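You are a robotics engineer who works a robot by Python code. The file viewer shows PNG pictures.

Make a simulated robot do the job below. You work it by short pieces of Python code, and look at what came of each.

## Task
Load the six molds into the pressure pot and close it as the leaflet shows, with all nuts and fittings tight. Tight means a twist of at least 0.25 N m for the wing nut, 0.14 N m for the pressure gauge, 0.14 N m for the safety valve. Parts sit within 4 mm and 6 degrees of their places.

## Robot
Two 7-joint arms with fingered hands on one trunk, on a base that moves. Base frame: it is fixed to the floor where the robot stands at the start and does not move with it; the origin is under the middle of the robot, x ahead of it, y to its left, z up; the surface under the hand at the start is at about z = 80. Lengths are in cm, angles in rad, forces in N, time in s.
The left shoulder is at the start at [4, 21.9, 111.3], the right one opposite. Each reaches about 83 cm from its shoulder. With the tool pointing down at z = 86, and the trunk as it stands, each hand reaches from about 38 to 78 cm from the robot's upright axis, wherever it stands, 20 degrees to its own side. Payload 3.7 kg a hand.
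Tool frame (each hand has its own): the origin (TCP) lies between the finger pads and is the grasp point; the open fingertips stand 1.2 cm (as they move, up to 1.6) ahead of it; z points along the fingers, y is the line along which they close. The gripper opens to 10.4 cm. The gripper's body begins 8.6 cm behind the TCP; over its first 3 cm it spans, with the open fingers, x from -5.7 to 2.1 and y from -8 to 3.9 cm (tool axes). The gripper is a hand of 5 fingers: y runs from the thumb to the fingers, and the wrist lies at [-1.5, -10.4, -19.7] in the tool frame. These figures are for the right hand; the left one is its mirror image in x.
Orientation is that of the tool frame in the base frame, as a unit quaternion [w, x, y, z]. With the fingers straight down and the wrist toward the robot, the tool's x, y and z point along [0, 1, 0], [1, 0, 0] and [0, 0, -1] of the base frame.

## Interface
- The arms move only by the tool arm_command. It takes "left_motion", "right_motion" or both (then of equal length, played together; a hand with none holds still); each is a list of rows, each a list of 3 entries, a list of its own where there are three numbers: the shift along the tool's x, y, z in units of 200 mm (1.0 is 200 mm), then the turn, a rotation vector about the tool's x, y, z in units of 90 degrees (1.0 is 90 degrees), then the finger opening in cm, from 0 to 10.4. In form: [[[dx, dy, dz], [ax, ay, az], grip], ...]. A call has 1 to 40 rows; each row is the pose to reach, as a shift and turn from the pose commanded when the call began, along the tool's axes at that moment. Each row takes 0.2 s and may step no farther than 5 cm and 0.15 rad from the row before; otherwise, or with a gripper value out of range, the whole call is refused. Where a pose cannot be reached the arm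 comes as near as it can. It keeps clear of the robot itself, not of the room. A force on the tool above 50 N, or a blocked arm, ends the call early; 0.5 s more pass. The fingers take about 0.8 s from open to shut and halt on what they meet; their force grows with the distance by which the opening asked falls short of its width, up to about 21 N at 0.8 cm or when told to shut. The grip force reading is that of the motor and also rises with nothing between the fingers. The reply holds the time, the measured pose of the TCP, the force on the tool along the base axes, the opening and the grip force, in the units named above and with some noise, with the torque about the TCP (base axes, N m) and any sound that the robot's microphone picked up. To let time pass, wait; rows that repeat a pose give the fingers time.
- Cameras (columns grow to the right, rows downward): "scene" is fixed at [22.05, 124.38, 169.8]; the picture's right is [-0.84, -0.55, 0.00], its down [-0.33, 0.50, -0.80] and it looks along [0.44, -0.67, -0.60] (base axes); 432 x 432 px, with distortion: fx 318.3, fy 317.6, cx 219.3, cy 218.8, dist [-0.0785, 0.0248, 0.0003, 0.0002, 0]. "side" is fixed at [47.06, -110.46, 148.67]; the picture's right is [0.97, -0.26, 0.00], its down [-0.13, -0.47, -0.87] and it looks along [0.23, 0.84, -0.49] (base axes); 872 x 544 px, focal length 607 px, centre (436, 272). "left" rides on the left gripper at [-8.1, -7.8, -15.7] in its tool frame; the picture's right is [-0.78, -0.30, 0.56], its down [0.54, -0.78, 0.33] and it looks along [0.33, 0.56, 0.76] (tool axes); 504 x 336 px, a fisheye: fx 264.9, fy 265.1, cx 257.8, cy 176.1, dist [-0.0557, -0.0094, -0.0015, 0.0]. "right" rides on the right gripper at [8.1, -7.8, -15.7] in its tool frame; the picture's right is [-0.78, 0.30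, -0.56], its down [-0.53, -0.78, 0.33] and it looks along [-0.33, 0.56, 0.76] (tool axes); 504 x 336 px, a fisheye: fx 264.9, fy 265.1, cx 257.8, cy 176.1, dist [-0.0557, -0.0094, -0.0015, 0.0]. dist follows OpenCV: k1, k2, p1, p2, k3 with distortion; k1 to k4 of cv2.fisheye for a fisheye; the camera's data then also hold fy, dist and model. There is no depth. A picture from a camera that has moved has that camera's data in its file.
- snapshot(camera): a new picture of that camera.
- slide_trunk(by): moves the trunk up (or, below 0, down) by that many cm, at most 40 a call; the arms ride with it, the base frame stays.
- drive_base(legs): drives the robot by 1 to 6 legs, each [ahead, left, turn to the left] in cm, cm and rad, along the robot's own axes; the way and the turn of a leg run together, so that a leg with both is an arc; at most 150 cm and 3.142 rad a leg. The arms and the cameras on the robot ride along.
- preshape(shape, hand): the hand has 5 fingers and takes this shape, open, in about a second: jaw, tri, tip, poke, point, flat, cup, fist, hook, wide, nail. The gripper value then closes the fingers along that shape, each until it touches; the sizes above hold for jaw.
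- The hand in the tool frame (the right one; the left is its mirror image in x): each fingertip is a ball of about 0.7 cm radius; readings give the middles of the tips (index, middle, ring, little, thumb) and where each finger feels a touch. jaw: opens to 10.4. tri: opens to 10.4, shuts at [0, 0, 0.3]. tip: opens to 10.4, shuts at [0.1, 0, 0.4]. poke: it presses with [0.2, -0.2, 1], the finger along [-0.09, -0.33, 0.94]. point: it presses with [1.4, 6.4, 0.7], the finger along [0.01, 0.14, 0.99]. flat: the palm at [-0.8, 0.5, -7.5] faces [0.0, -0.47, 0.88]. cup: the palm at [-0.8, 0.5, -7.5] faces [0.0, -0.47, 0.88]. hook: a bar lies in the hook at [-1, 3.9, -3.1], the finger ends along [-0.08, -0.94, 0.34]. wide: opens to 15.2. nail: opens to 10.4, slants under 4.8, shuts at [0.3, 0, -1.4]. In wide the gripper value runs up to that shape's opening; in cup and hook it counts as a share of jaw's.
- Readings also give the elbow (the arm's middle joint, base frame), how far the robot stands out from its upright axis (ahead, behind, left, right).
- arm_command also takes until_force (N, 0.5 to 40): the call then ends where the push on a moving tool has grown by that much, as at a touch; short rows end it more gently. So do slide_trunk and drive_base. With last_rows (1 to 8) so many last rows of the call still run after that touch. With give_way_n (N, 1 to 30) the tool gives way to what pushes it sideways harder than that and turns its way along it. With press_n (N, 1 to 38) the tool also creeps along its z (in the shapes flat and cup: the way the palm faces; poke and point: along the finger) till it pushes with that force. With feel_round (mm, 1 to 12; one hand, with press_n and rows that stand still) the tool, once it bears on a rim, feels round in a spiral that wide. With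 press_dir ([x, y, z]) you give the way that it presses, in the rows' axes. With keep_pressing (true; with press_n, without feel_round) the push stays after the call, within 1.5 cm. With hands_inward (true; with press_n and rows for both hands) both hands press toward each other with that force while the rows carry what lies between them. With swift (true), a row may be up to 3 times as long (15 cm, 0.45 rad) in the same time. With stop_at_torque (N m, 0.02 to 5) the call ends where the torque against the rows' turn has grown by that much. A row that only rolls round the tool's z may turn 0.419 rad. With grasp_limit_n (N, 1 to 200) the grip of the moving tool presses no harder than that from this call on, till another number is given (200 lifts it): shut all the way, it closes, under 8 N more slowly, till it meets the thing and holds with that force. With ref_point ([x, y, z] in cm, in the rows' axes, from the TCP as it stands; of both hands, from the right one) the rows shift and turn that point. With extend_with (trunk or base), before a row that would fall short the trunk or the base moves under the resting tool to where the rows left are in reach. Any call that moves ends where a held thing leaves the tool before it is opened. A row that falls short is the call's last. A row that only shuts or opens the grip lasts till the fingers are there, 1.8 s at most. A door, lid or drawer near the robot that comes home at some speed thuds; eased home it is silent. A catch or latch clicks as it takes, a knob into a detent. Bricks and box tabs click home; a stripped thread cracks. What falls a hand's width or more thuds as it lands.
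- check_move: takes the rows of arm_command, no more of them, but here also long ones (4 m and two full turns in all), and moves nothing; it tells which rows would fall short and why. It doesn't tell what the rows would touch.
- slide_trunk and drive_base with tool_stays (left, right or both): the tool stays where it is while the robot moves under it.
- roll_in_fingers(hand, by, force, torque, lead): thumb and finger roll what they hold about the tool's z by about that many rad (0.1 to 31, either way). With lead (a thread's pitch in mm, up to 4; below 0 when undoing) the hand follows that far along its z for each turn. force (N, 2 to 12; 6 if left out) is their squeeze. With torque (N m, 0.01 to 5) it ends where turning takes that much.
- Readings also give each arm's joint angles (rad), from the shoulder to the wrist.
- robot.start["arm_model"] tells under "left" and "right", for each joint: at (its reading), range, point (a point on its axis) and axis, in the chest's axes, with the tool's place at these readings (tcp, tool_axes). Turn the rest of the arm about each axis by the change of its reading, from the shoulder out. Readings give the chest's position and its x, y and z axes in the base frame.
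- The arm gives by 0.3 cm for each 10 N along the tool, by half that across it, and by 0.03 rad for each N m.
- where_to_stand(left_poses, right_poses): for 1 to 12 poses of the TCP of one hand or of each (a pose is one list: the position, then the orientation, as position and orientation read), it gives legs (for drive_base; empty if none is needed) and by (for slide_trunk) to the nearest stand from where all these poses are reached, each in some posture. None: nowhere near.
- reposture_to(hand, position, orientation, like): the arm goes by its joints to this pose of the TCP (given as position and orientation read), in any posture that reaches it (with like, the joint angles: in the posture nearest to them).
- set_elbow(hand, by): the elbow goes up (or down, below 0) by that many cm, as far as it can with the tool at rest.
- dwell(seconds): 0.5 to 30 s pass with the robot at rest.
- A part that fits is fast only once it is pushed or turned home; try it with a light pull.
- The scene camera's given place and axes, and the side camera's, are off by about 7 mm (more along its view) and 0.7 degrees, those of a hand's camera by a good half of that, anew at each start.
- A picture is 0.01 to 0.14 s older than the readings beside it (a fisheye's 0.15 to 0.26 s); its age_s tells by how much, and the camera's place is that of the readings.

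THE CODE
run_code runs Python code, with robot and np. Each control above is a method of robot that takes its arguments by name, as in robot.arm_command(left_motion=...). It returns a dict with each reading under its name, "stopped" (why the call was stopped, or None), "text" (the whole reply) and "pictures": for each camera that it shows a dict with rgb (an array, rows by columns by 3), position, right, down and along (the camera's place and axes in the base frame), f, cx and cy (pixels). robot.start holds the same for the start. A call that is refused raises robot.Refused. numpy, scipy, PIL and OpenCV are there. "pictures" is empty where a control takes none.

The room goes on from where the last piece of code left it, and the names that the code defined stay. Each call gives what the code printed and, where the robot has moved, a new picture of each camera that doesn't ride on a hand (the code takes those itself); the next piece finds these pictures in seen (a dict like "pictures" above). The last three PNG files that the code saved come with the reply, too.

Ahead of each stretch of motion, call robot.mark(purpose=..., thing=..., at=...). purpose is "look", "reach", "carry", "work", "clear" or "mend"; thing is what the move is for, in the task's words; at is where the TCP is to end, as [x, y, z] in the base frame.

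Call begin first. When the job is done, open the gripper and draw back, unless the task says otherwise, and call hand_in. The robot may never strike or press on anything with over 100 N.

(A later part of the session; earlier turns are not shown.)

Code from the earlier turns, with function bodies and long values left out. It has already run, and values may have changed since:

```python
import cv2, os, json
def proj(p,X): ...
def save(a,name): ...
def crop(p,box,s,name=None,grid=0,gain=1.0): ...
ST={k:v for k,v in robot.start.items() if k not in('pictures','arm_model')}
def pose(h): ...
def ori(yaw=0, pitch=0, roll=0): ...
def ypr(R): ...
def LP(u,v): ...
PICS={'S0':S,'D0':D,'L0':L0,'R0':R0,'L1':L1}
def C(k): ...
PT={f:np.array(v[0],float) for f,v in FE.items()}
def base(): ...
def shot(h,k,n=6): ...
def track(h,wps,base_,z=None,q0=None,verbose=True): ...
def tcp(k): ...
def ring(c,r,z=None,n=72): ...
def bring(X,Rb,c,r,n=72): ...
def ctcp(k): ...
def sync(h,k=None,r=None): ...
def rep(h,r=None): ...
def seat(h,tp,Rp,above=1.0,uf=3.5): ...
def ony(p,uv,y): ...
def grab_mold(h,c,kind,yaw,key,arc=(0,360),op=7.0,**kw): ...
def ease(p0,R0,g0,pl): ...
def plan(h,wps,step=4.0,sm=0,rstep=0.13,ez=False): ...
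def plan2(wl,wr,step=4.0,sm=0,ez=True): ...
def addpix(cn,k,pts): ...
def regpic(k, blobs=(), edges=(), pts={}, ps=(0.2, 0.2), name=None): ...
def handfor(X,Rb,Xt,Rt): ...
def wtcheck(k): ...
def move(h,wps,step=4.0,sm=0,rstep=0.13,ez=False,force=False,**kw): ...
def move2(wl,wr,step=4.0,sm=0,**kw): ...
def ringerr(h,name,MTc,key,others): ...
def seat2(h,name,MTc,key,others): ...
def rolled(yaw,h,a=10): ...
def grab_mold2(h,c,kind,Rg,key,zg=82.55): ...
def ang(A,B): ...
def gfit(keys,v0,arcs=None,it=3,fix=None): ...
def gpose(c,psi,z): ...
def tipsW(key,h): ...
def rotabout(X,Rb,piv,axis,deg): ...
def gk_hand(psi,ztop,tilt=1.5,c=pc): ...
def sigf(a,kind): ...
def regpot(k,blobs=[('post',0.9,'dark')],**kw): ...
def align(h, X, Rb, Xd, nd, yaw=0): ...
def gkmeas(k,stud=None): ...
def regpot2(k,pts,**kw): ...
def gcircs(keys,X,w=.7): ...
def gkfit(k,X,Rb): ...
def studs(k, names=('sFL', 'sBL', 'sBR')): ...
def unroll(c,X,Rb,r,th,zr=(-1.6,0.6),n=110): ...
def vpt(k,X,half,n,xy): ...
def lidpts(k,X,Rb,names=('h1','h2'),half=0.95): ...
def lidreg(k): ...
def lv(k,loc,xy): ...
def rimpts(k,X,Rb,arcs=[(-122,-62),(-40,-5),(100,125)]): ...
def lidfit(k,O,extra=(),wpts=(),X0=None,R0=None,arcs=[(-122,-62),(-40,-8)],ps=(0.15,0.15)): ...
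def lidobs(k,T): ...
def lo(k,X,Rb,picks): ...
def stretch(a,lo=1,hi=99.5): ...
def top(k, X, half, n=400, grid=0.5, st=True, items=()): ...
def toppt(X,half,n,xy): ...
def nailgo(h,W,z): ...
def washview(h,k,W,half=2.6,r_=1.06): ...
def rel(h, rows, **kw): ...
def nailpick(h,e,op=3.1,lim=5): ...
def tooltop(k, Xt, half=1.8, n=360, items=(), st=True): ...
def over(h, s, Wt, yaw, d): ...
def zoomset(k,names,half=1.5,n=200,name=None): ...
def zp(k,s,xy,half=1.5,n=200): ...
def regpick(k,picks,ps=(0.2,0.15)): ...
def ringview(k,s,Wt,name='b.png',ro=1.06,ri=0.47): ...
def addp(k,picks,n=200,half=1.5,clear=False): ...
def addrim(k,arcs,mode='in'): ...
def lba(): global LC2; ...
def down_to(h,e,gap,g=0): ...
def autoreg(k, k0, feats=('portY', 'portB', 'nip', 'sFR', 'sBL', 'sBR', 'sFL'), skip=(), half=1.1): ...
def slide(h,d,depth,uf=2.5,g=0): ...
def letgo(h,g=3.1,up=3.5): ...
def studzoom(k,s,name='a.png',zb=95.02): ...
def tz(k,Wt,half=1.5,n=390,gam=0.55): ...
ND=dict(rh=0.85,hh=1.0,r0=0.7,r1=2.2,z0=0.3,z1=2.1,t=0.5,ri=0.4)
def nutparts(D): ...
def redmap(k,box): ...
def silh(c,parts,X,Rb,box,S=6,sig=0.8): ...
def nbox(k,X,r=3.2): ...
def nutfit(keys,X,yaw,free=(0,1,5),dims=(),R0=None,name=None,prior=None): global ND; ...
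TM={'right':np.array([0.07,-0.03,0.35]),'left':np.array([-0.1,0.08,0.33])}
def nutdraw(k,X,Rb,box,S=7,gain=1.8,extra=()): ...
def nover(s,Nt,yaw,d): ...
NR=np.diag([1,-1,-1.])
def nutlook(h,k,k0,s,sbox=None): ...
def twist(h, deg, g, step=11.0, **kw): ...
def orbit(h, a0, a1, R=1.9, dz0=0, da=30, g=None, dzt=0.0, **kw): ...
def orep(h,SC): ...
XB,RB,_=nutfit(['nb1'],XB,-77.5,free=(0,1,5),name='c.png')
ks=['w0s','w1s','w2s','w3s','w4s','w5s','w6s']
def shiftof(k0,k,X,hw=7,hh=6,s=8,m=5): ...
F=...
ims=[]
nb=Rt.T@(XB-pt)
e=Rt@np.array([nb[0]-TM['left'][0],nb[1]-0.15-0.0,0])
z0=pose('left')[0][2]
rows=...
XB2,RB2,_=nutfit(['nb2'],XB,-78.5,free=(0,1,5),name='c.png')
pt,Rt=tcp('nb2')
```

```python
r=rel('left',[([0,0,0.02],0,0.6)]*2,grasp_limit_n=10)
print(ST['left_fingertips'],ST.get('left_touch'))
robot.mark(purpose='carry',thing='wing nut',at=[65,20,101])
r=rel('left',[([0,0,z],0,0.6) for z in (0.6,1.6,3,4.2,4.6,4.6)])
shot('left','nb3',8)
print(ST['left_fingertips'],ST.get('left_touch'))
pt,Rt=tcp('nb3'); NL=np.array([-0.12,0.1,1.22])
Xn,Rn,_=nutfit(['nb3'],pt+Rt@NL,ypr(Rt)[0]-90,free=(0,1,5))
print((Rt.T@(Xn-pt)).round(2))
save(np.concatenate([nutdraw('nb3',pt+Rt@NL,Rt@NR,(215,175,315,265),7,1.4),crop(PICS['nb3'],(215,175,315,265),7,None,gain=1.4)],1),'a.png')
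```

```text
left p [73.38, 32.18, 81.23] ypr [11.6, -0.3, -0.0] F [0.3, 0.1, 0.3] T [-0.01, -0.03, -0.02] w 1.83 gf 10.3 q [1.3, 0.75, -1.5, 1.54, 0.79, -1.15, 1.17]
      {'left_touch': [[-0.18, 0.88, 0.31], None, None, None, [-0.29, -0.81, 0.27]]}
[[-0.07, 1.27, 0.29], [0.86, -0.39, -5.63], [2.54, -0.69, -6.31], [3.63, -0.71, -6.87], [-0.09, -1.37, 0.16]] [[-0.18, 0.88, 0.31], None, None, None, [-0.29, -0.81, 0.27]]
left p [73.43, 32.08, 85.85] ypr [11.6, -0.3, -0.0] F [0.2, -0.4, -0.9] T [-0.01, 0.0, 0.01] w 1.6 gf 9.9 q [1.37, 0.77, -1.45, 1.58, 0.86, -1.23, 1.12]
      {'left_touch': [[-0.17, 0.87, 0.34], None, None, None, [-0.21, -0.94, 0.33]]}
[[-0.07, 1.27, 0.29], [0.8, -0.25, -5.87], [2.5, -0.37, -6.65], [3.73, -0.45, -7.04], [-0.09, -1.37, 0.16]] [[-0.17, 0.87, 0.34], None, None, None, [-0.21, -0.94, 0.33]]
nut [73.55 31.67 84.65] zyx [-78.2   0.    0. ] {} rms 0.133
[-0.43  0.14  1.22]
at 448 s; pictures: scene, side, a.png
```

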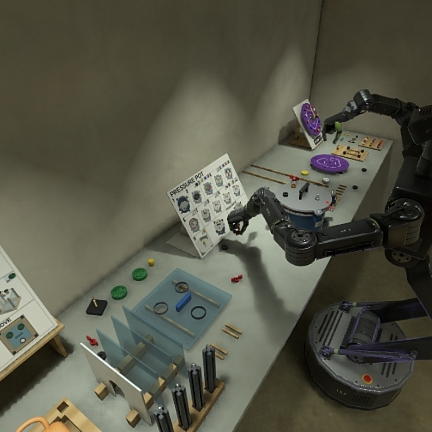

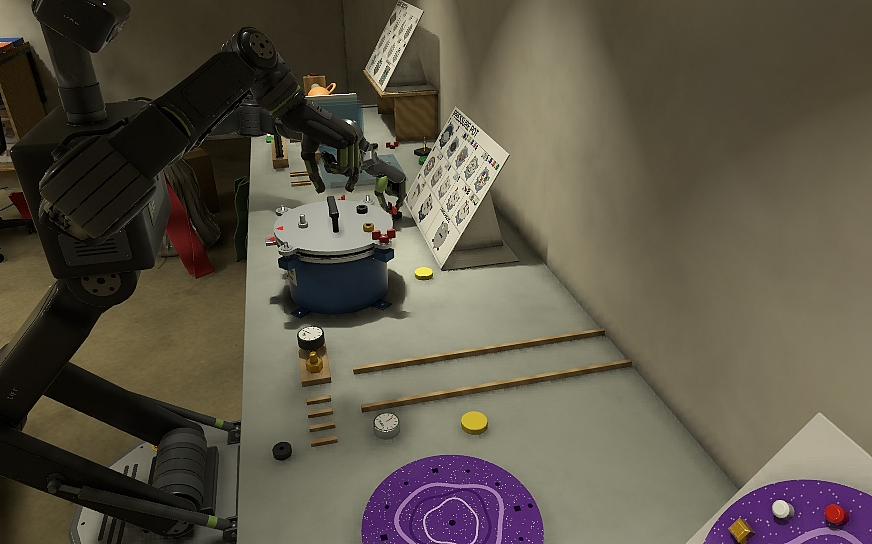

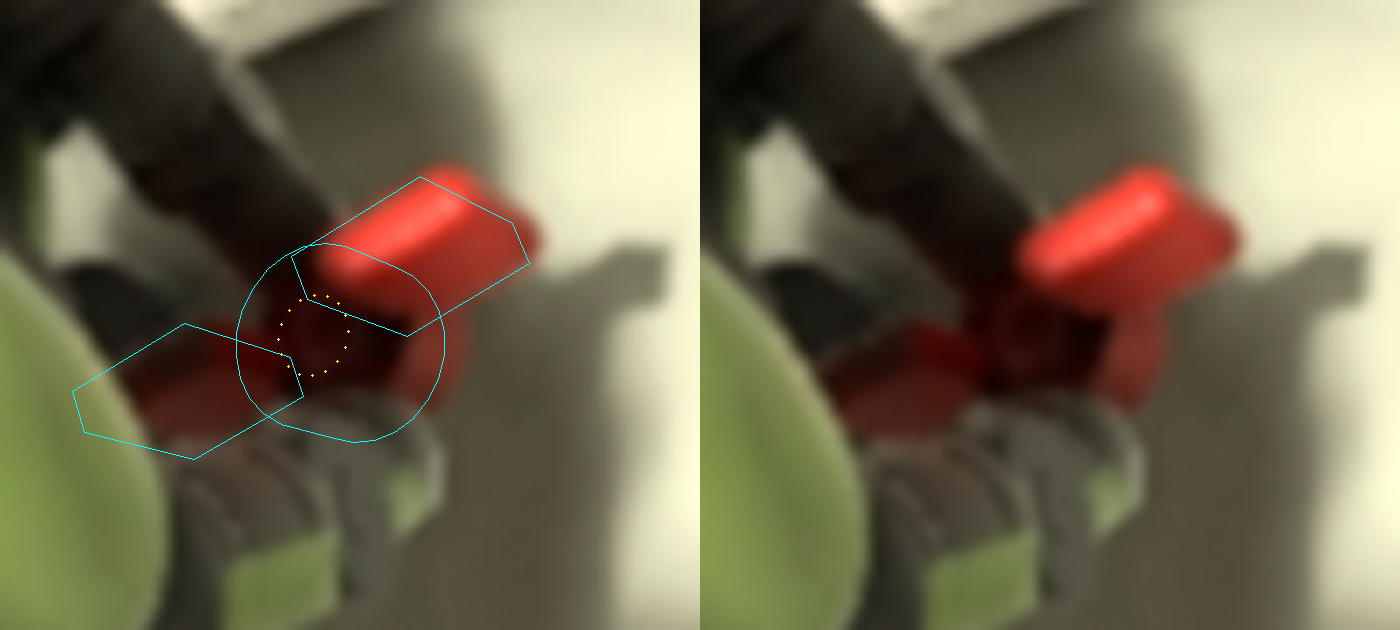

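```python
NL=np.array([-0.33,0.14,1.22])
robot.mark(purpose='mend',thing='wing nut',at=[64.7,-4.8,100.3])
R=ori(-58); t=np.r_[PT['sBR'][:2],100.3]-R@np.r_[0.12,0.08,0]
track('right',[pose('right'),(t+[-1,-1,5],R),(t,R),(t-[0,0,3.6],R),(t-[0,0,3.6],ori(25))],base())
pl=pose('left')[0]
r=move2([(pl+[-2,0,6],None,None),([60,31,100.5],ori(20),None)],[(t+[-1,-1,4],R,3.0),(t,R,3.0,2.0)],sm=1)
shot('right','m0',8)
save(PICS['m0']['rgb'],'b.png')
Xa,Ra,_=nutfit(['m0'],np.r_[PT['sBR'][:2],95.24],-3,free=(0,1,5),name='c.png')
pt,Rt=tcp('m0'); print('nut in tool',(Rt.T@(Xa-pt)).round(2))
zoomset('m0',['portY','portB','sBR','sBL'],name='a.png')
```

```text
r [55.1, -18.3, 113.0] [-11.0, -0.0, 0.0] err 0.0 [2.46, 1.09, -1.86, 2.03, -1.56, 1.55, -2.07] el [27.0, -40.0, 124.0]
   r [63.5, -5.8, 105.3] [-58.0, -0.0, 0.0] err 0.0 [2.2, 0.38, -1.98, 1.63, -1.55, 1.75, -1.06] el [42.0, -23.0, 128.0]
   r [64.5, -4.8, 100.3] [-58.0, -0.0, 0.0] err 0.0 [2.11, 0.34, -2.02, 1.63, -1.61, 1.68, -0.99] el [43.0, -22.0, 126.0]
   r [64.5, -4.8, 96.7] [-58.0, -0.0, 0.0] err 0.0 [2.05, 0.34, -2.05, 1.66, -1.65, 1.64, -0.93] el [44.0, -21.0, 125.0]
   r [64.5, -4.8, 96.7] [25.0, -0.0, 0.0] err 0.0 [2.03, 0.79, -2.0, 1.88, -1.72, 0.87, -2.39] el [38.0, -34.0, 121.0]
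left p [59.97, 31.07, 100.49] ypr [20.0, 0.2, -0.2] F [0.4, 0.2, -0.2] T [-0.01, -0.01, 0.01] w 1.61 gf 10.4 q [1.61, 0.92, -1.3, 2.12, 1.09, -1.77, 1.43]
right p [64.43, -4.84, 100.32] ypr [-58.2, -0.1, 0.1] F [-0.4, 0.2, -0.1] T [-0.02, 0.02, 0.0] w 2.63 gf 0.0 q [2.11, 0.34, -2.0, 1.65, -1.61, 1.69, -0.96]
      {'left_touch': [[-0.29, 0.92, 0.29], None, None, None, [-0.36, -0.83, 0.21]]}
nut [64.73 -5.11 95.24] zyx [-3.1  0.   0. ] {} rms 0.17
nut in tool [0.13 0.44 5.06]
at 452 s; pictures: scene, side, b.png, c.png, a.png
```

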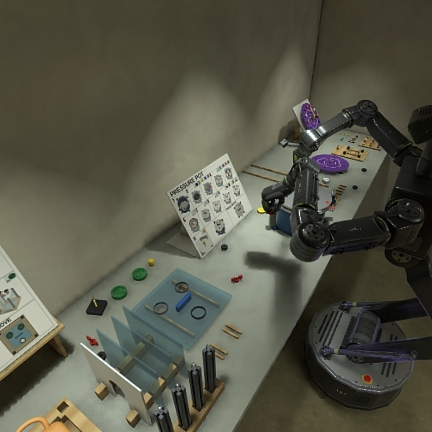

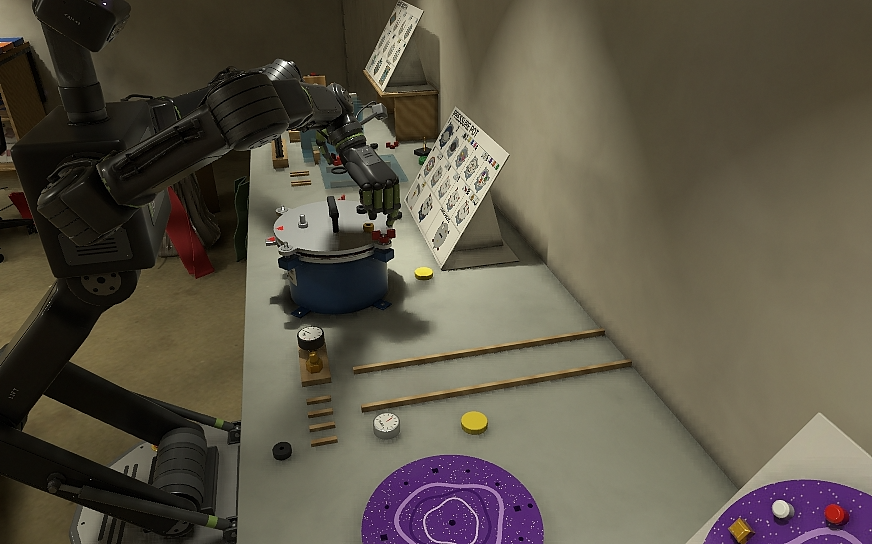

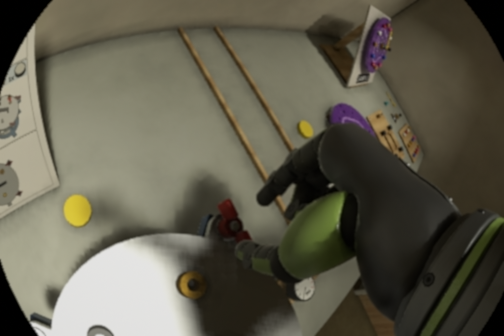

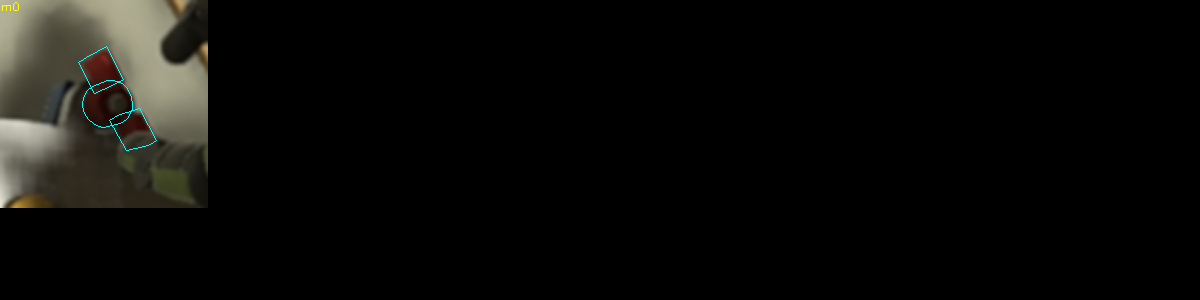

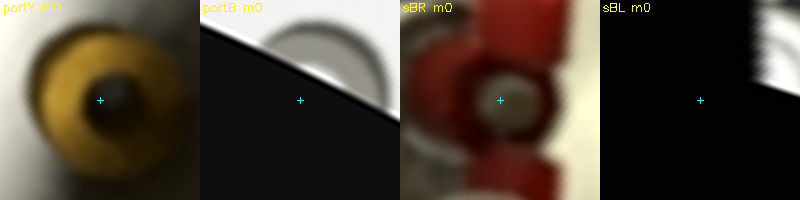

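```python
pt,Rt=tcp('m0'); e=np.array([64.64,-4.96,0])-(pt+Rt@[0.1,0.05,3.6]); e[2]=0; print(e,pt)
D=pt[2]-96.65
r=rel('right',[([e[0]*.7,e[1]*.7,-0.7],0,3.0),([e[0],e[1],-1.5],0,3.0),([e[0],e[1],-2.0],0,3.0),([e[0],e[1],-2.5],0,3.0),([e[0],e[1],-3.0],0,3.0),([e[0],e[1],-D+.2],0,3.0),([e[0],e[1],-D],0,3.0),([e[0],e[1],-D],0,3.0)],until_force=3)
r=rel('right',[([0,0,0],0,0.6)]*2,grasp_limit_n=10)
print(ST['right_fingertips'])
shot('right','m1',8)
crop(PICS['m1'],(190,170,310,280),7,'a.png',gain=1.5)
```

```text
[ 0.14677842 -0.16726162  0.        ] [ 64.37730512  -4.80944912 100.29684043]
right p [64.6, -5.02, 96.59] ypr [-58.2, 0.0, 0.1] F [0.0, -0.7, 1.0] T [0.05, 0.02, 0.01] w 2.63 gf 0.0 q [2.05, 0.34, -2.04, 1.68, -1.66, 1.65, -0.92]
      {'left_touch': [[-0.19, 0.79, 0.41], None, None, None, [-0.34, -0.88, 0.34]]}
right p [64.57, -5.03, 96.55] ypr [-58.1, 0.1, 0.1] F [-1.5, 0.6, 0.5] T [0.02, -0.01, -0.01] w 1.9 gf 9.8 q [2.05, 0.34, -2.04, 1.68, -1.66, 1.65, -0.91]
      {'left_touch': [[-0.21, 0.76, 0.5], None, None, None, [-0.4, -0.91, 0.32]], 'right_mean force': [-0.42, 0.13, 0.32], 'right_touch': [[0.2, 0.96, 0.37], None, None, None, [-0.04, -0.94, 0.18]]}
[[0.14, 1.33, 0.25], [-0.82, -0.28, -5.33], [-2.49, -0.74, -6.16], [-3.66, -0.84, -6.7], [0.04, -1.42, 0.19]]
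at 455 s; pictures: scene, side, a.png
```

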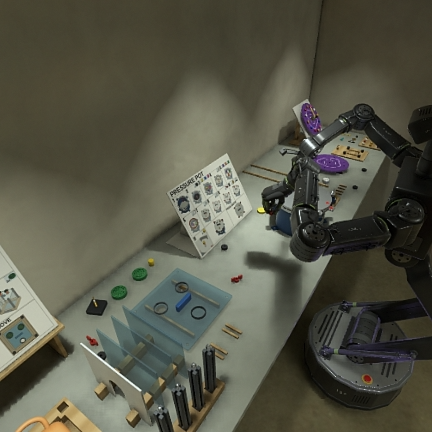

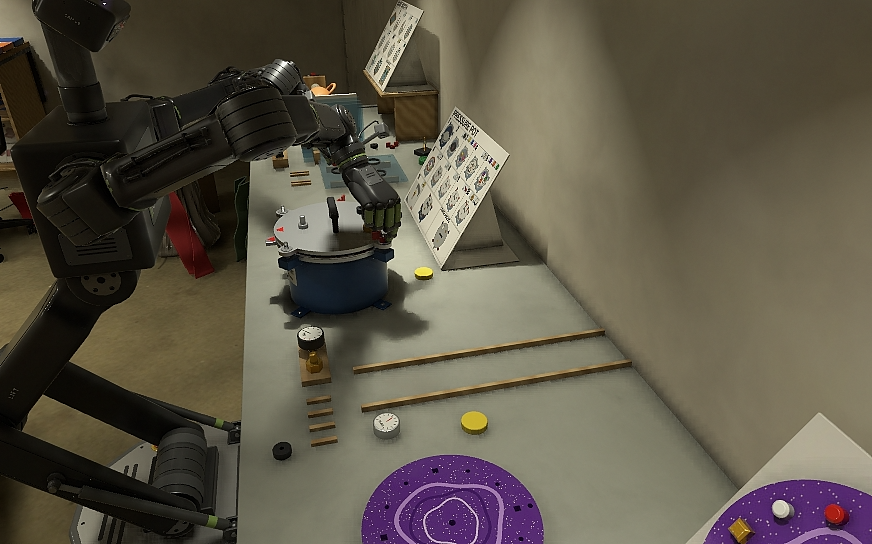

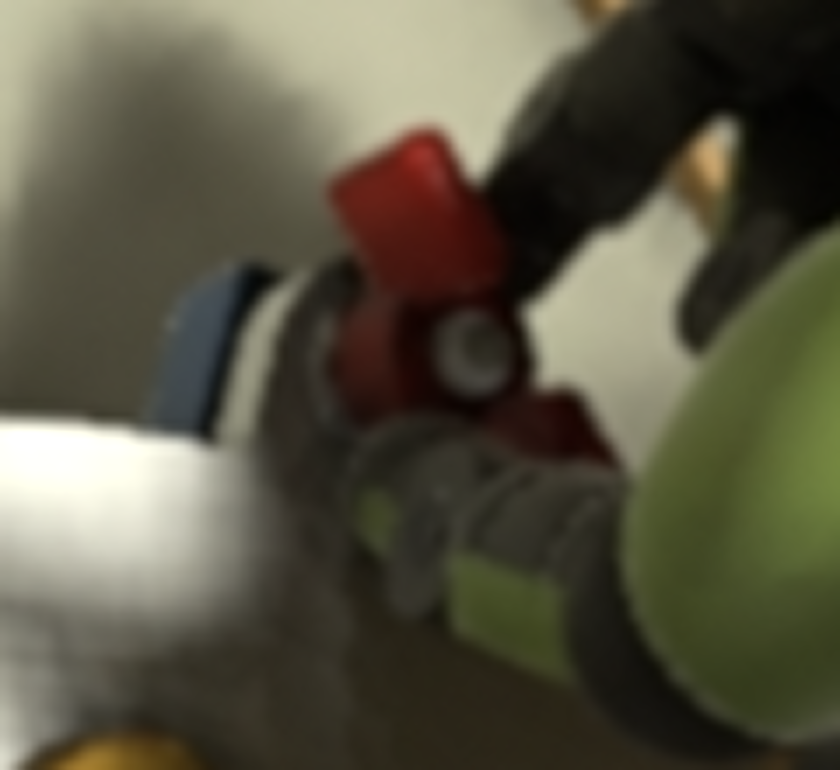

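```python
def lidlift(k,names=('tri','earFL','earFR')):
    print(k,{n:tuple(float(v) for v in shiftof('w0s',k,FF[n],*( (3,4) if n[0]=='e' else (6,5)))) for n in names})
FF=dict(F)
r=twist('right',-80,0.6,step=10,ref_point=[0.1,0.0,0])
shot('right','m2',8); shot('side','m2s',12); lidlift('m2s')
crop(PICS['m2'],(190,170,310,280),7,'a.png',gain=1.5)
crop(PICS['m2s'],(255,190,405,275),7,'b.png',gain=1.3)
```

```text
right p [64.82, -5.07, 96.66] ypr [22.0, 0.3, 0.0] F [0.8, 1.5, 2.7] T [0.01, 0.0, -0.16] w 1.27 gf 10.0 q [2.05, 0.77, -2.03, 1.9, -1.76, 0.87, -2.29]
      {'left_touch': [[-0.24, 0.86, 0.44], None, None, None, [-0.29, -0.95, 0.27]], 'right_touch': [[0.31, 0.95, 0.35], None, None, None, [0.0, -1.04, 0.31]]}
turned -80.1 dz 0.1
m2s {'tri': (0.0, 0.03, 0.92), 'earFL': (0.0, 0.06, 0.86), 'earFR': (0.05, -0.0, 0.94)}
at 457 s; pictures: scene, side, a.png, b.png
```

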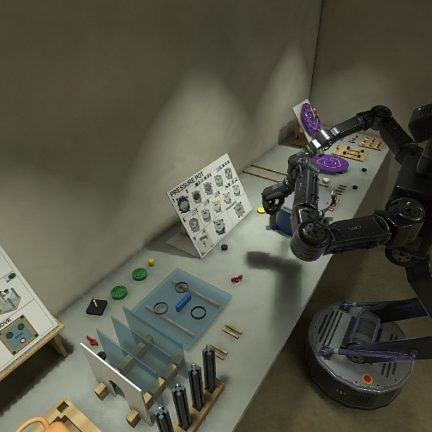

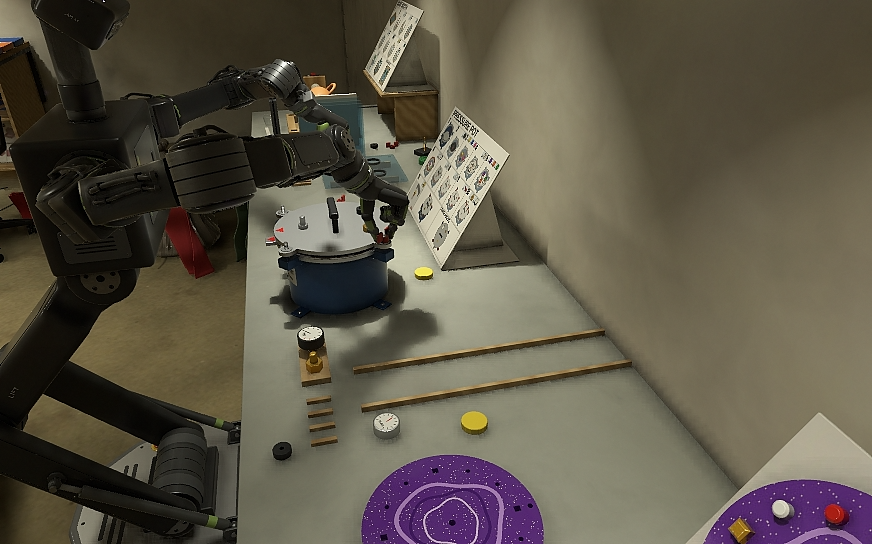

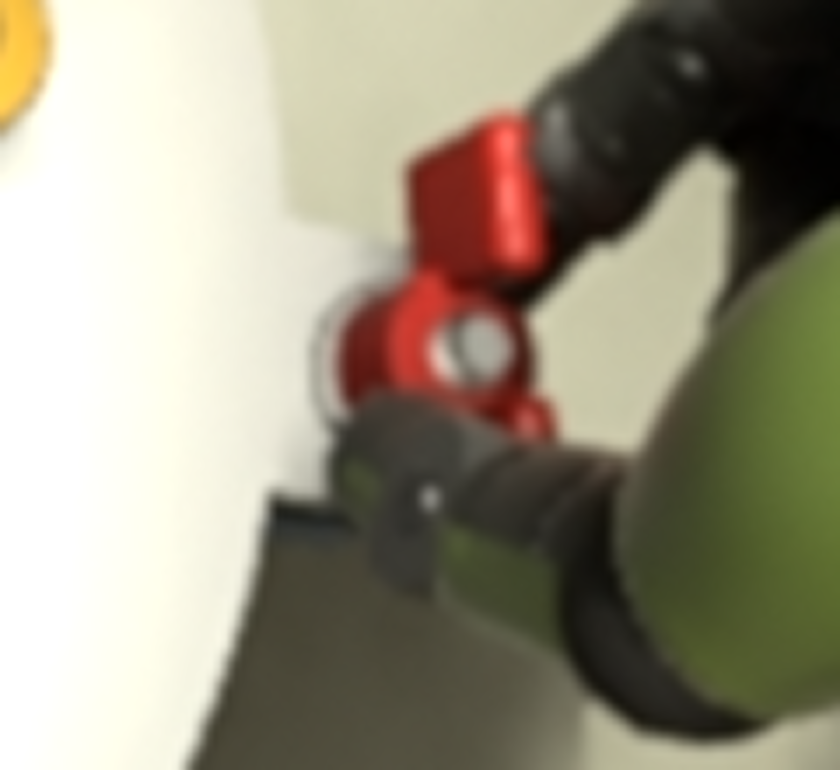

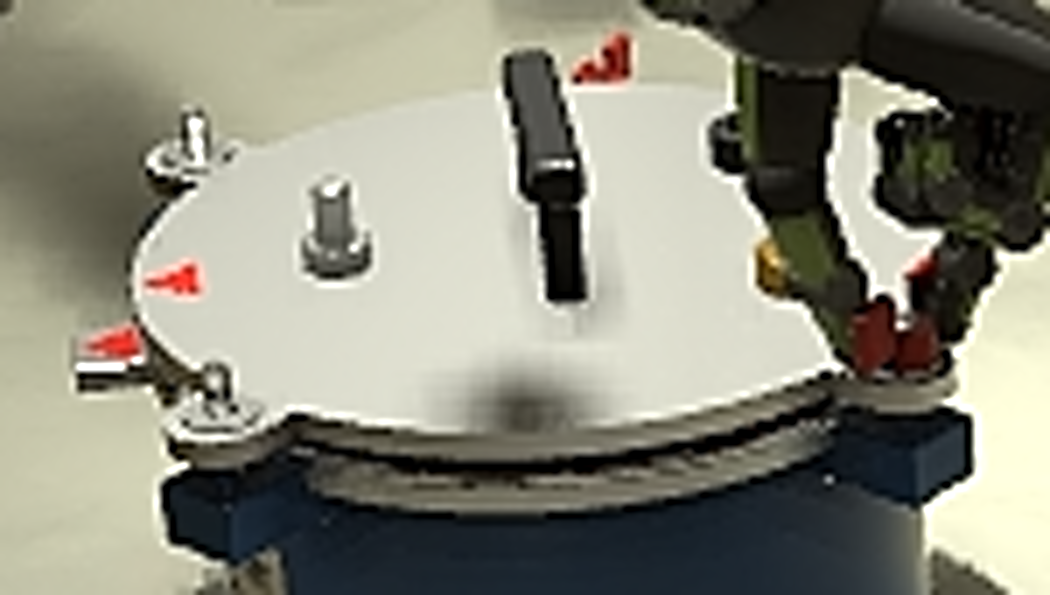

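```python
def sweep(h,X,yaws,b=None,z=None,q0=None):
    b=base() if b is None else np.array(b,float); q=np.array(ST[h+'_joint angles'] if q0 is None else q0); out=[]
    res=track(h,[(np.array(X,float),ori(y)) for y in yaws],b,z,q,verbose=False)
    print(h,np.round(X,1).tolist(),'base',np.round(b,1).tolist(),z,' '.join('%d:%.1f'%(y,r_[1]) for y,r_ in zip(yaws,res))); return res
for s in ('sFL','sBL'):
    for b in (None,[6,9.3,0],[6,0,0]):
        sweep('left',np.r_[PT[s][:2],97],[20,40,60,80,100,120,130],b); sweep('left',np.r_[PT[s][:2],97],[20,0,-15,-30,-45,-60,-75],b)
for b in (None,[6,9.3,0],[6,20,0]):
    sweep('right',np.r_[PT['sFR'][:2],97],[-40,-60,-80,-100,-120,-135],b); sweep('right',np.r_[PT['sFR'][:2],97],[-40,-20,0,15,30,45],b)
```

```text
left [46.5, 14.6, 97.0] base [12.9, 9.3, -0.0] None 20:0.0 40:0.0 60:0.0 80:0.0 100:0.0 120:0.0 130:3.5
left [46.5, 14.6, 97.0] base [12.9, 9.3, -0.0] None 20:0.0 0:0.0 -15:0.0 -30:0.0 -45:0.0 -60:0.0 -75:0.0
left [46.5, 14.6, 97.0] base [6.0, 9.3, 0.0] None 20:0.0 40:0.0 60:0.0 80:0.0 100:0.0 120:0.0 130:2.5
left [46.5, 14.6, 97.0] base [6.0, 9.3, 0.0] None 20:0.0 0:0.0 -15:0.0 -30:0.0 -45:0.0 -60:0.0 -75:0.0
left [46.5, 14.6, 97.0] base [6.0, 0.0, 0.0] None 20:0.0 40:0.0 60:0.0 80:0.0 100:0.0 120:0.0 130:2.3
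left [46.5, 14.6, 97.0] base [6.0, 0.0, 0.0] None 20:0.0 0:0.0 -15:0.0 -30:0.0 -45:0.0 -60:0.0 -75:0.0
left [65.0, 15.6, 97.0] base [12.9, 9.3, -0.0] None 20:0.0 40:0.0 60:0.0 80:0.0 100:0.0 120:0.0 130:0.2
left [65.0, 15.6, 97.0] base [12.9, 9.3, -0.0] None 20:0.0 0:0.0 -15:0.0 -30:0.0 -45:0.0 -60:0.0 -75:0.0
left [65.0, 15.6, 97.0] base [6.0, 9.3, 0.0] None 20:0.0 40:0.0 60:0.0 80:0.0 100:0.4 120:3.1 130:4.3
left [65.0, 15.6, 97.0] base [6.0, 9.3, 0.0] None 20:0.0 0:0.0 -15:0.0 -30:0.0 -45:0.0 -60:0.0 -75:0.0
left [65.0, 15.6, 97.0] base [6.0, 0.0, 0.0] None 20:0.0 40:0.0 60:0.0 80:0.0 100:0.0 120:0.6 130:2.0
left [65.0, 15.6, 97.0] base [6.0, 0.0, 0.0] None 20:0.0 0:0.0 -15:0.0 -30:0.0 -45:0.0 -60:0.0 -75:0.0
right [46.2, -3.3, 97.0] base [12.9, 9.3, -0.0] None -40:0.0 -60:0.0 -80:0.0 -100:0.0 -120:0.0 -135:0.0
right [46.2, -3.3, 97.0] base [12.9, 9.3, -0.0] None -40:0.0 -20:0.6 0:2.0 15:2.1 30:1.3 45:0.0
right [46.2, -3.3, 97.0] base [6.0, 9.3, 0.0] None -40:0.0 -60:0.0 -80:0.0 -100:0.0 -120:0.0 -135:0.0
right [46.2, -3.3, 97.0] base [6.0, 9.3, 0.0] None -40:0.0 -20:0.0 0:0.0 15:0.0 30:0.0 45:0.0
right [46.2, -3.3, 97.0] base [6.0, 20.0, 0.0] None -40:0.0 -60:0.0 -80:0.0 -100:0.0 -120:0.0 -135:0.0
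right [46.2, -3.3, 97.0] base [6.0, 20.0, 0.0] None -40:0.0 -20:0.0 0:0.0 15:0.0 30:0.0 45:1.3
at 457 s; pictures: none, as the robot has not moved
```

```python
robot.mark(purpose='clear',thing='wing nut',at=[55,-20,112])
r=rel('right',[([0,0,0.05],-4,3.0),([0,0,0.8],-6,3.0),([0,0,2.2],-6,3.0),([0,0,3.5],-8,3.0)])
t,R=nover('sFL',NL,65,1.6)
robot.mark(purpose='carry',thing='wing nut',at=t.tolist())
pr=pose('right')[0]
wl=[(t+[1,3,1.8],ori(60),None),(t,R,None,1.5)]
wr=[(pr+[-2,-4,5],ori(5),None),([55,-20,112],ori(-10),3.0)]
m=plan2(wl,wr,sm=1); print(len(m['left_motion']))
r=move2(wl,wr,sm=1)
shot('left','nb4',10); shot('side','nb4s',12); lidlift('nb4s')
save(PICS['nb4']['rgb'],'c.png')
zoomset('nb4',['nip','sFL','sBL','portB'],name='b.png')
pt,Rt=tcp('nb4'); B=pt+Rt@NL; print(B,PT['sFL'])
ex=[(ring(PT['sFL'],0.38,n=12),(0,255,0)),(ring(np.r_[PT['sFL'][:2],95.24],1.06,n=16),(0,255,0))]
u=proj(C('nb4s'),PT['sFL']); b=(int(u[0])-20,int(u[1])-24,int(u[0])+20,int(u[1])+16)
save(np.concatenate([nutdraw('nb4',B,Rt@NR,(220,180,320,260),8,1.3,extra=ex),nutdraw('nb4s',B,Rt@NR,b,16,1.3,extra=ex)],1),'a.png')
```

```text
right p [64.79, -4.93, 100.08] ypr [14.0, 0.0, 0.1] F [0.1, -0.1, -0.5] T [-0.01, -0.01, 0.05] w 2.91 gf 0.1 q [2.12, 0.74, -2.0, 1.9, -1.74, 0.99, -2.15]
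      {'left_touch': [[-0.23, 0.77, 0.38], None, None, None, [-0.25, -0.95, 0.27]]}
12
left p [45.97, 14.64, 99.53] ypr [64.8, 0.2, -0.0] F [-0.6, -0.2, 0.8] T [-0.02, 0.01, 0.02] w 1.33 gf 10.3 q [2.28, 0.12, -1.88, 2.07, 1.97, -1.72, 2.86]
right p [54.93, -20.07, 111.94] ypr [-9.9, 0.1, 0.0] F [-0.5, 0.7, 0.1] T [0.0, 0.0, -0.01] w 2.88 gf 0.1 q [2.56, 1.13, -1.99, 2.06, -1.55, 1.5, -2.11]
      {'left_touch': [[-0.25, 0.79, 0.42], None, None, None, [-0.15, -0.95, 0.28]]}
nb4s {'tri': (0.02, 0.11, 0.86), 'earFL': (-0.08, 0.88, 0.54), 'earFR': (0.02, 0.05, 0.91)}
[46.30195559 14.72408249 98.28290436] [46.51790096 14.55457059 96.74869277]
at 462 s; pictures: scene, side, c.png, b.png, a.png
```

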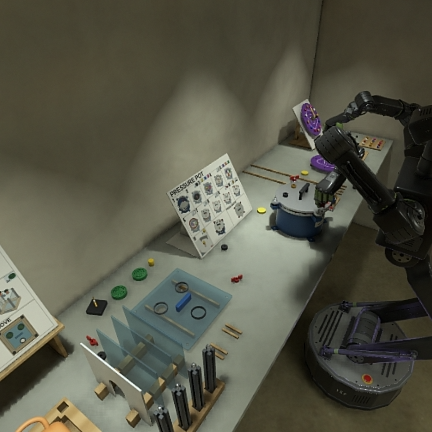

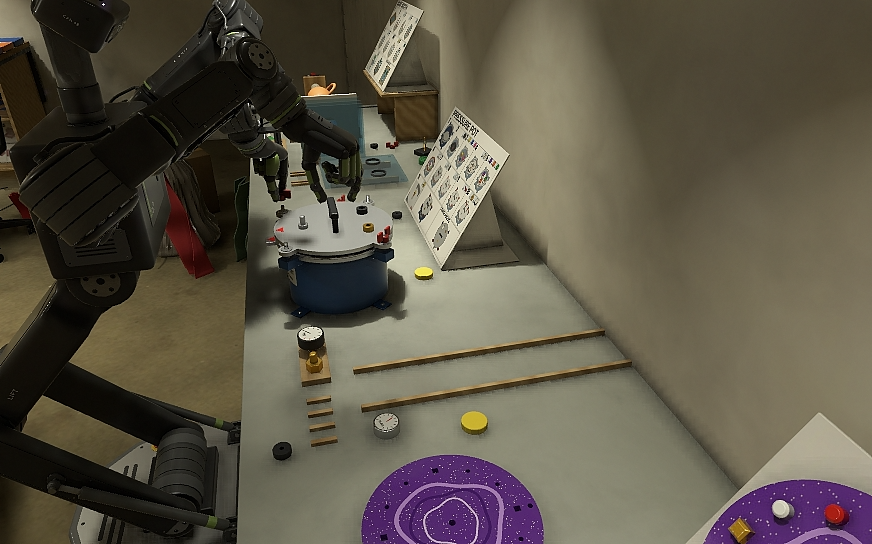

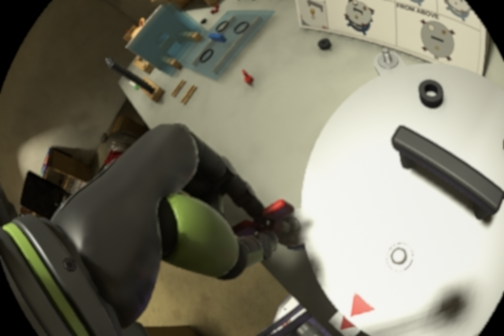

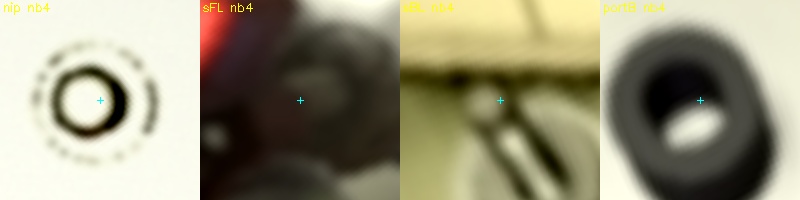

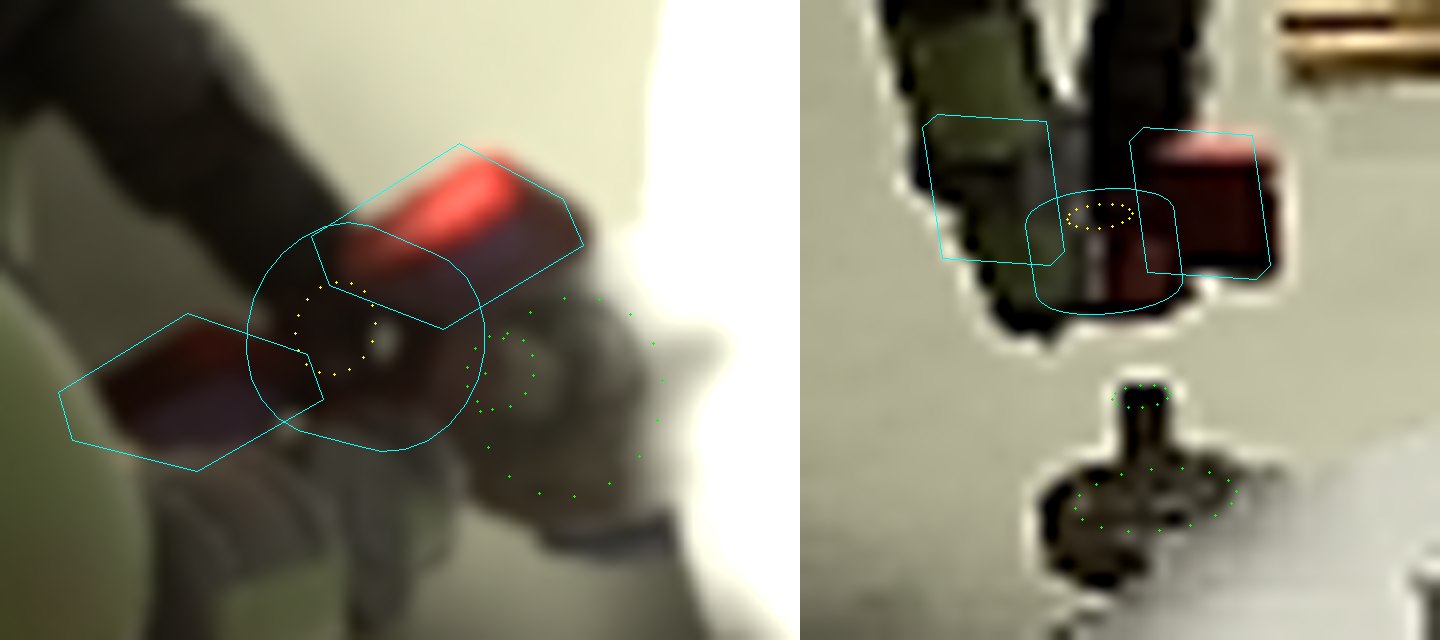

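```python
def pk(k,s,j,i,half=1.5,n=200):
    X=PT[s]+np.array([(n/2-i)*2*half/n,(n/2-j)*2*half/n,0]); return proj(C(k),X)
k='nb4'
pts={'nip':pk(k,'nip',85,100),'sBL':pk(k,'sBL',84,101),'portB':pk(k,'portB',87,104)}
regpic(k,pts=pts,ps=(0.25,0.15))
pt,Rt=ctcp(k); print(ST['left_fingertips'])
def gam(k,box,S,g=0.55,gain=1.0):
    a=crop(PICS[k],box,S).astype(np.float32)/255; return np.ascontiguousarray((np.clip(a*gain,0,1)**g*255).astype(np.uint8))
def nutover(a,k,X,Rb,box,S,extra=()):
    a=a.copy(); c=C(k); b=np.array(box)
    for P in nutparts(ND): cv2.polylines(a,[cv2.convexHull(np.round((proj(c,X+P@Rb.T)-b[:2]+0.5)*S-0.5).astype(np.int32))],True,(0,255,255),1)
    for P,col in [(bring(X,Rb,[0,0,ND['hh']],0.42,16),(255,255,0))]+list(extra):
        for q in (proj(c,np.array(P,float).reshape(-1,3))-b[:2]+0.5)*S-0.5: cv2.circle(a,tuple(np.round(q).astype(int).tolist()),1,col,-1)
    return a
box=(225,190,315,260); N2=np.array([-0.55,0.12,1.22])
g3=gam('nb3',box,8); g4=gam('nb4',box,8); p3,R3=tcp('nb3')
save(np.concatenate([np.concatenate([g3,g4],1),np.concatenate([nutover(g3,'nb3',p3+R3@N2,R3@NR,box,8),nutover(g4,k,pt+Rt@N2,Rt@NR,box,8,ex)],1)],0),'a.png')
```

```text
nb4 pcor [0.11, 0.08, -0.17, 0.01, -0.03, -0.01] {'nip': 0.2, 'sBL': 0.4, 'portB': 0.5} true tcp [45.95, 14.51, 99.54]
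[[-0.1, 1.18, 0.3], [0.8, -0.25, -5.87], [2.5, -0.37, -6.65], [3.73, -0.45, -7.04], [-0.03, -1.46, 0.33]]
at 462 s; pictures: a.png
```

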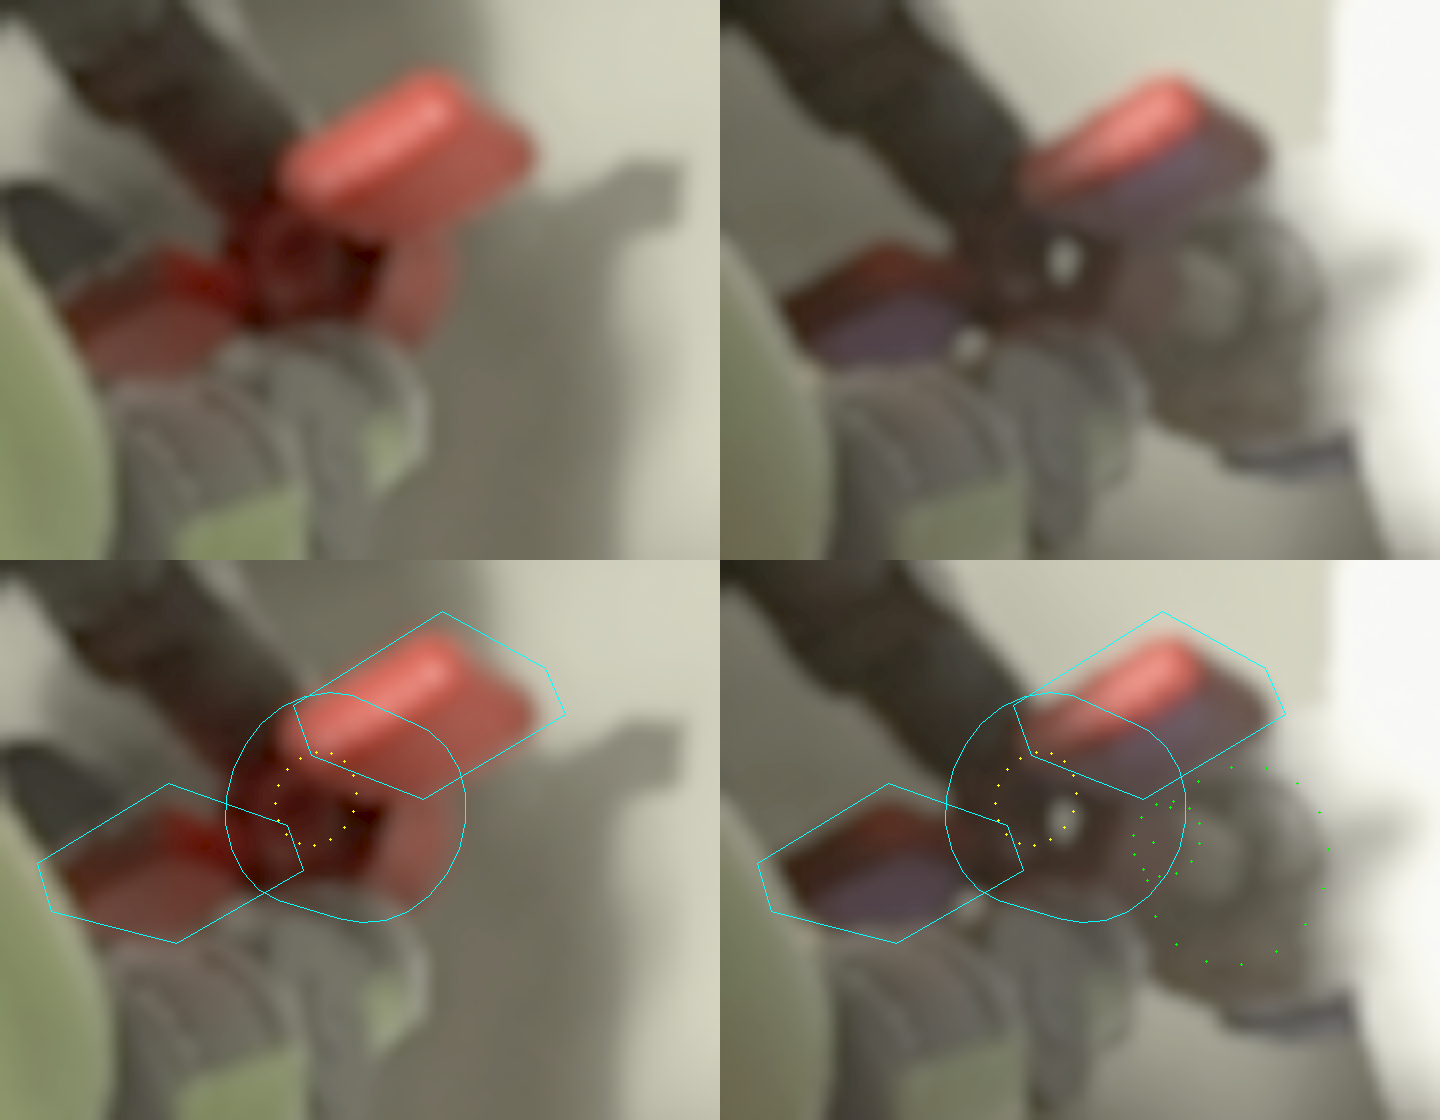

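```python
NL=np.array([-0.58,0.10,1.22]); B=pt+Rt@NL; e=PT['sFL']-B; print(e)
e[0]+=0.03
robot.mark(purpose='carry',thing='wing nut',at=[46.0,14.7,96.9])
rows=[([e[0]*.7,e[1]*.7,-0.5],0,0.6),([e[0],e[1],-1.0],0,0.6)]+[([e[0],e[1],-d],0,0.6) for d in (1.25,1.45,1.62,1.8,2.05,2.3,2.5,2.7,2.85,3.0,3.0)]
r=rel('left',rows,until_force=2.5)
def nlook(h,k,k0,s,N,skip=()):
    shot(h,k,10); shot('side',k+'s',12)
    try: autoreg(k,k0,skip=(s,)+tuple(skip))
    except Exception as ex_: print('reg',ex_)
    pt,Rt=ctcp(k); B=pt+Rt@N; print('nut base',B.round(2),'stud minus base',(PT[s]-B).round(2),ST[h+'_fingertips'][0],ST[h+'_fingertips'][4])
    ex=[(ring(PT[s],0.38,n=12),(0,255,0)),(ring(np.r_[PT[s][:2],95.24],1.06,n=16),(0,255,0))]
    u=proj(C(k+'s'),PT[s]); b=(int(u[0])-20,int(u[1])-20,int(u[0])+20,int(u[1])+15); box=(225,190,315,260) if h=='left' else (205,190,295,260)
    g=gam(k,box,8); gs=gam(k+'s',b,16,0.7)
    save(np.concatenate([np.concatenate([g,gs],1),np.concatenate([nutover(g,k,B,Rt@NR,box,8,ex),nutover(gs,k+'s',B,Rt@NR,b,16,ex)],1)],0),'a.png'); return B
nlook('left','nb5','nb4','sFL',NL)
```

```text
[-4.75385639e-04  1.96153101e-01 -1.56794598e+00]
left p [46.0, 14.79, 97.02] ypr [64.8, 0.2, 0.0] F [-2.8, 2.1, -1.6] T [0.01, 0.02, -0.01] w 1.33 gf 10.1 q [2.24, 0.1, -1.92, 2.09, 1.92, -1.68, 2.9]
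     stopped in row 11 (left hand): the force on the tool changed by as much as was asked; the commanded pose now lies on the row's line, as far along as the tool go {'left_touch': [[-0.21, 0.81, 0.47], None, None, None, [-0.22, -0.98, 0.26]]}
nb5 pcor [0.05, 0.02, -0.13, -0.01, -0.03, -0.01] {'portB': 0.2, 'nip': 0.1} true tcp [46.03, 14.66, 97.14]
nut base [46.6  14.51 95.92] stud minus base [-0.08  0.05  0.83] [-0.06, 1.33, 0.44] [-0.03, -1.46, 0.33]
at 465 s; pictures: scene, side, a.png
```

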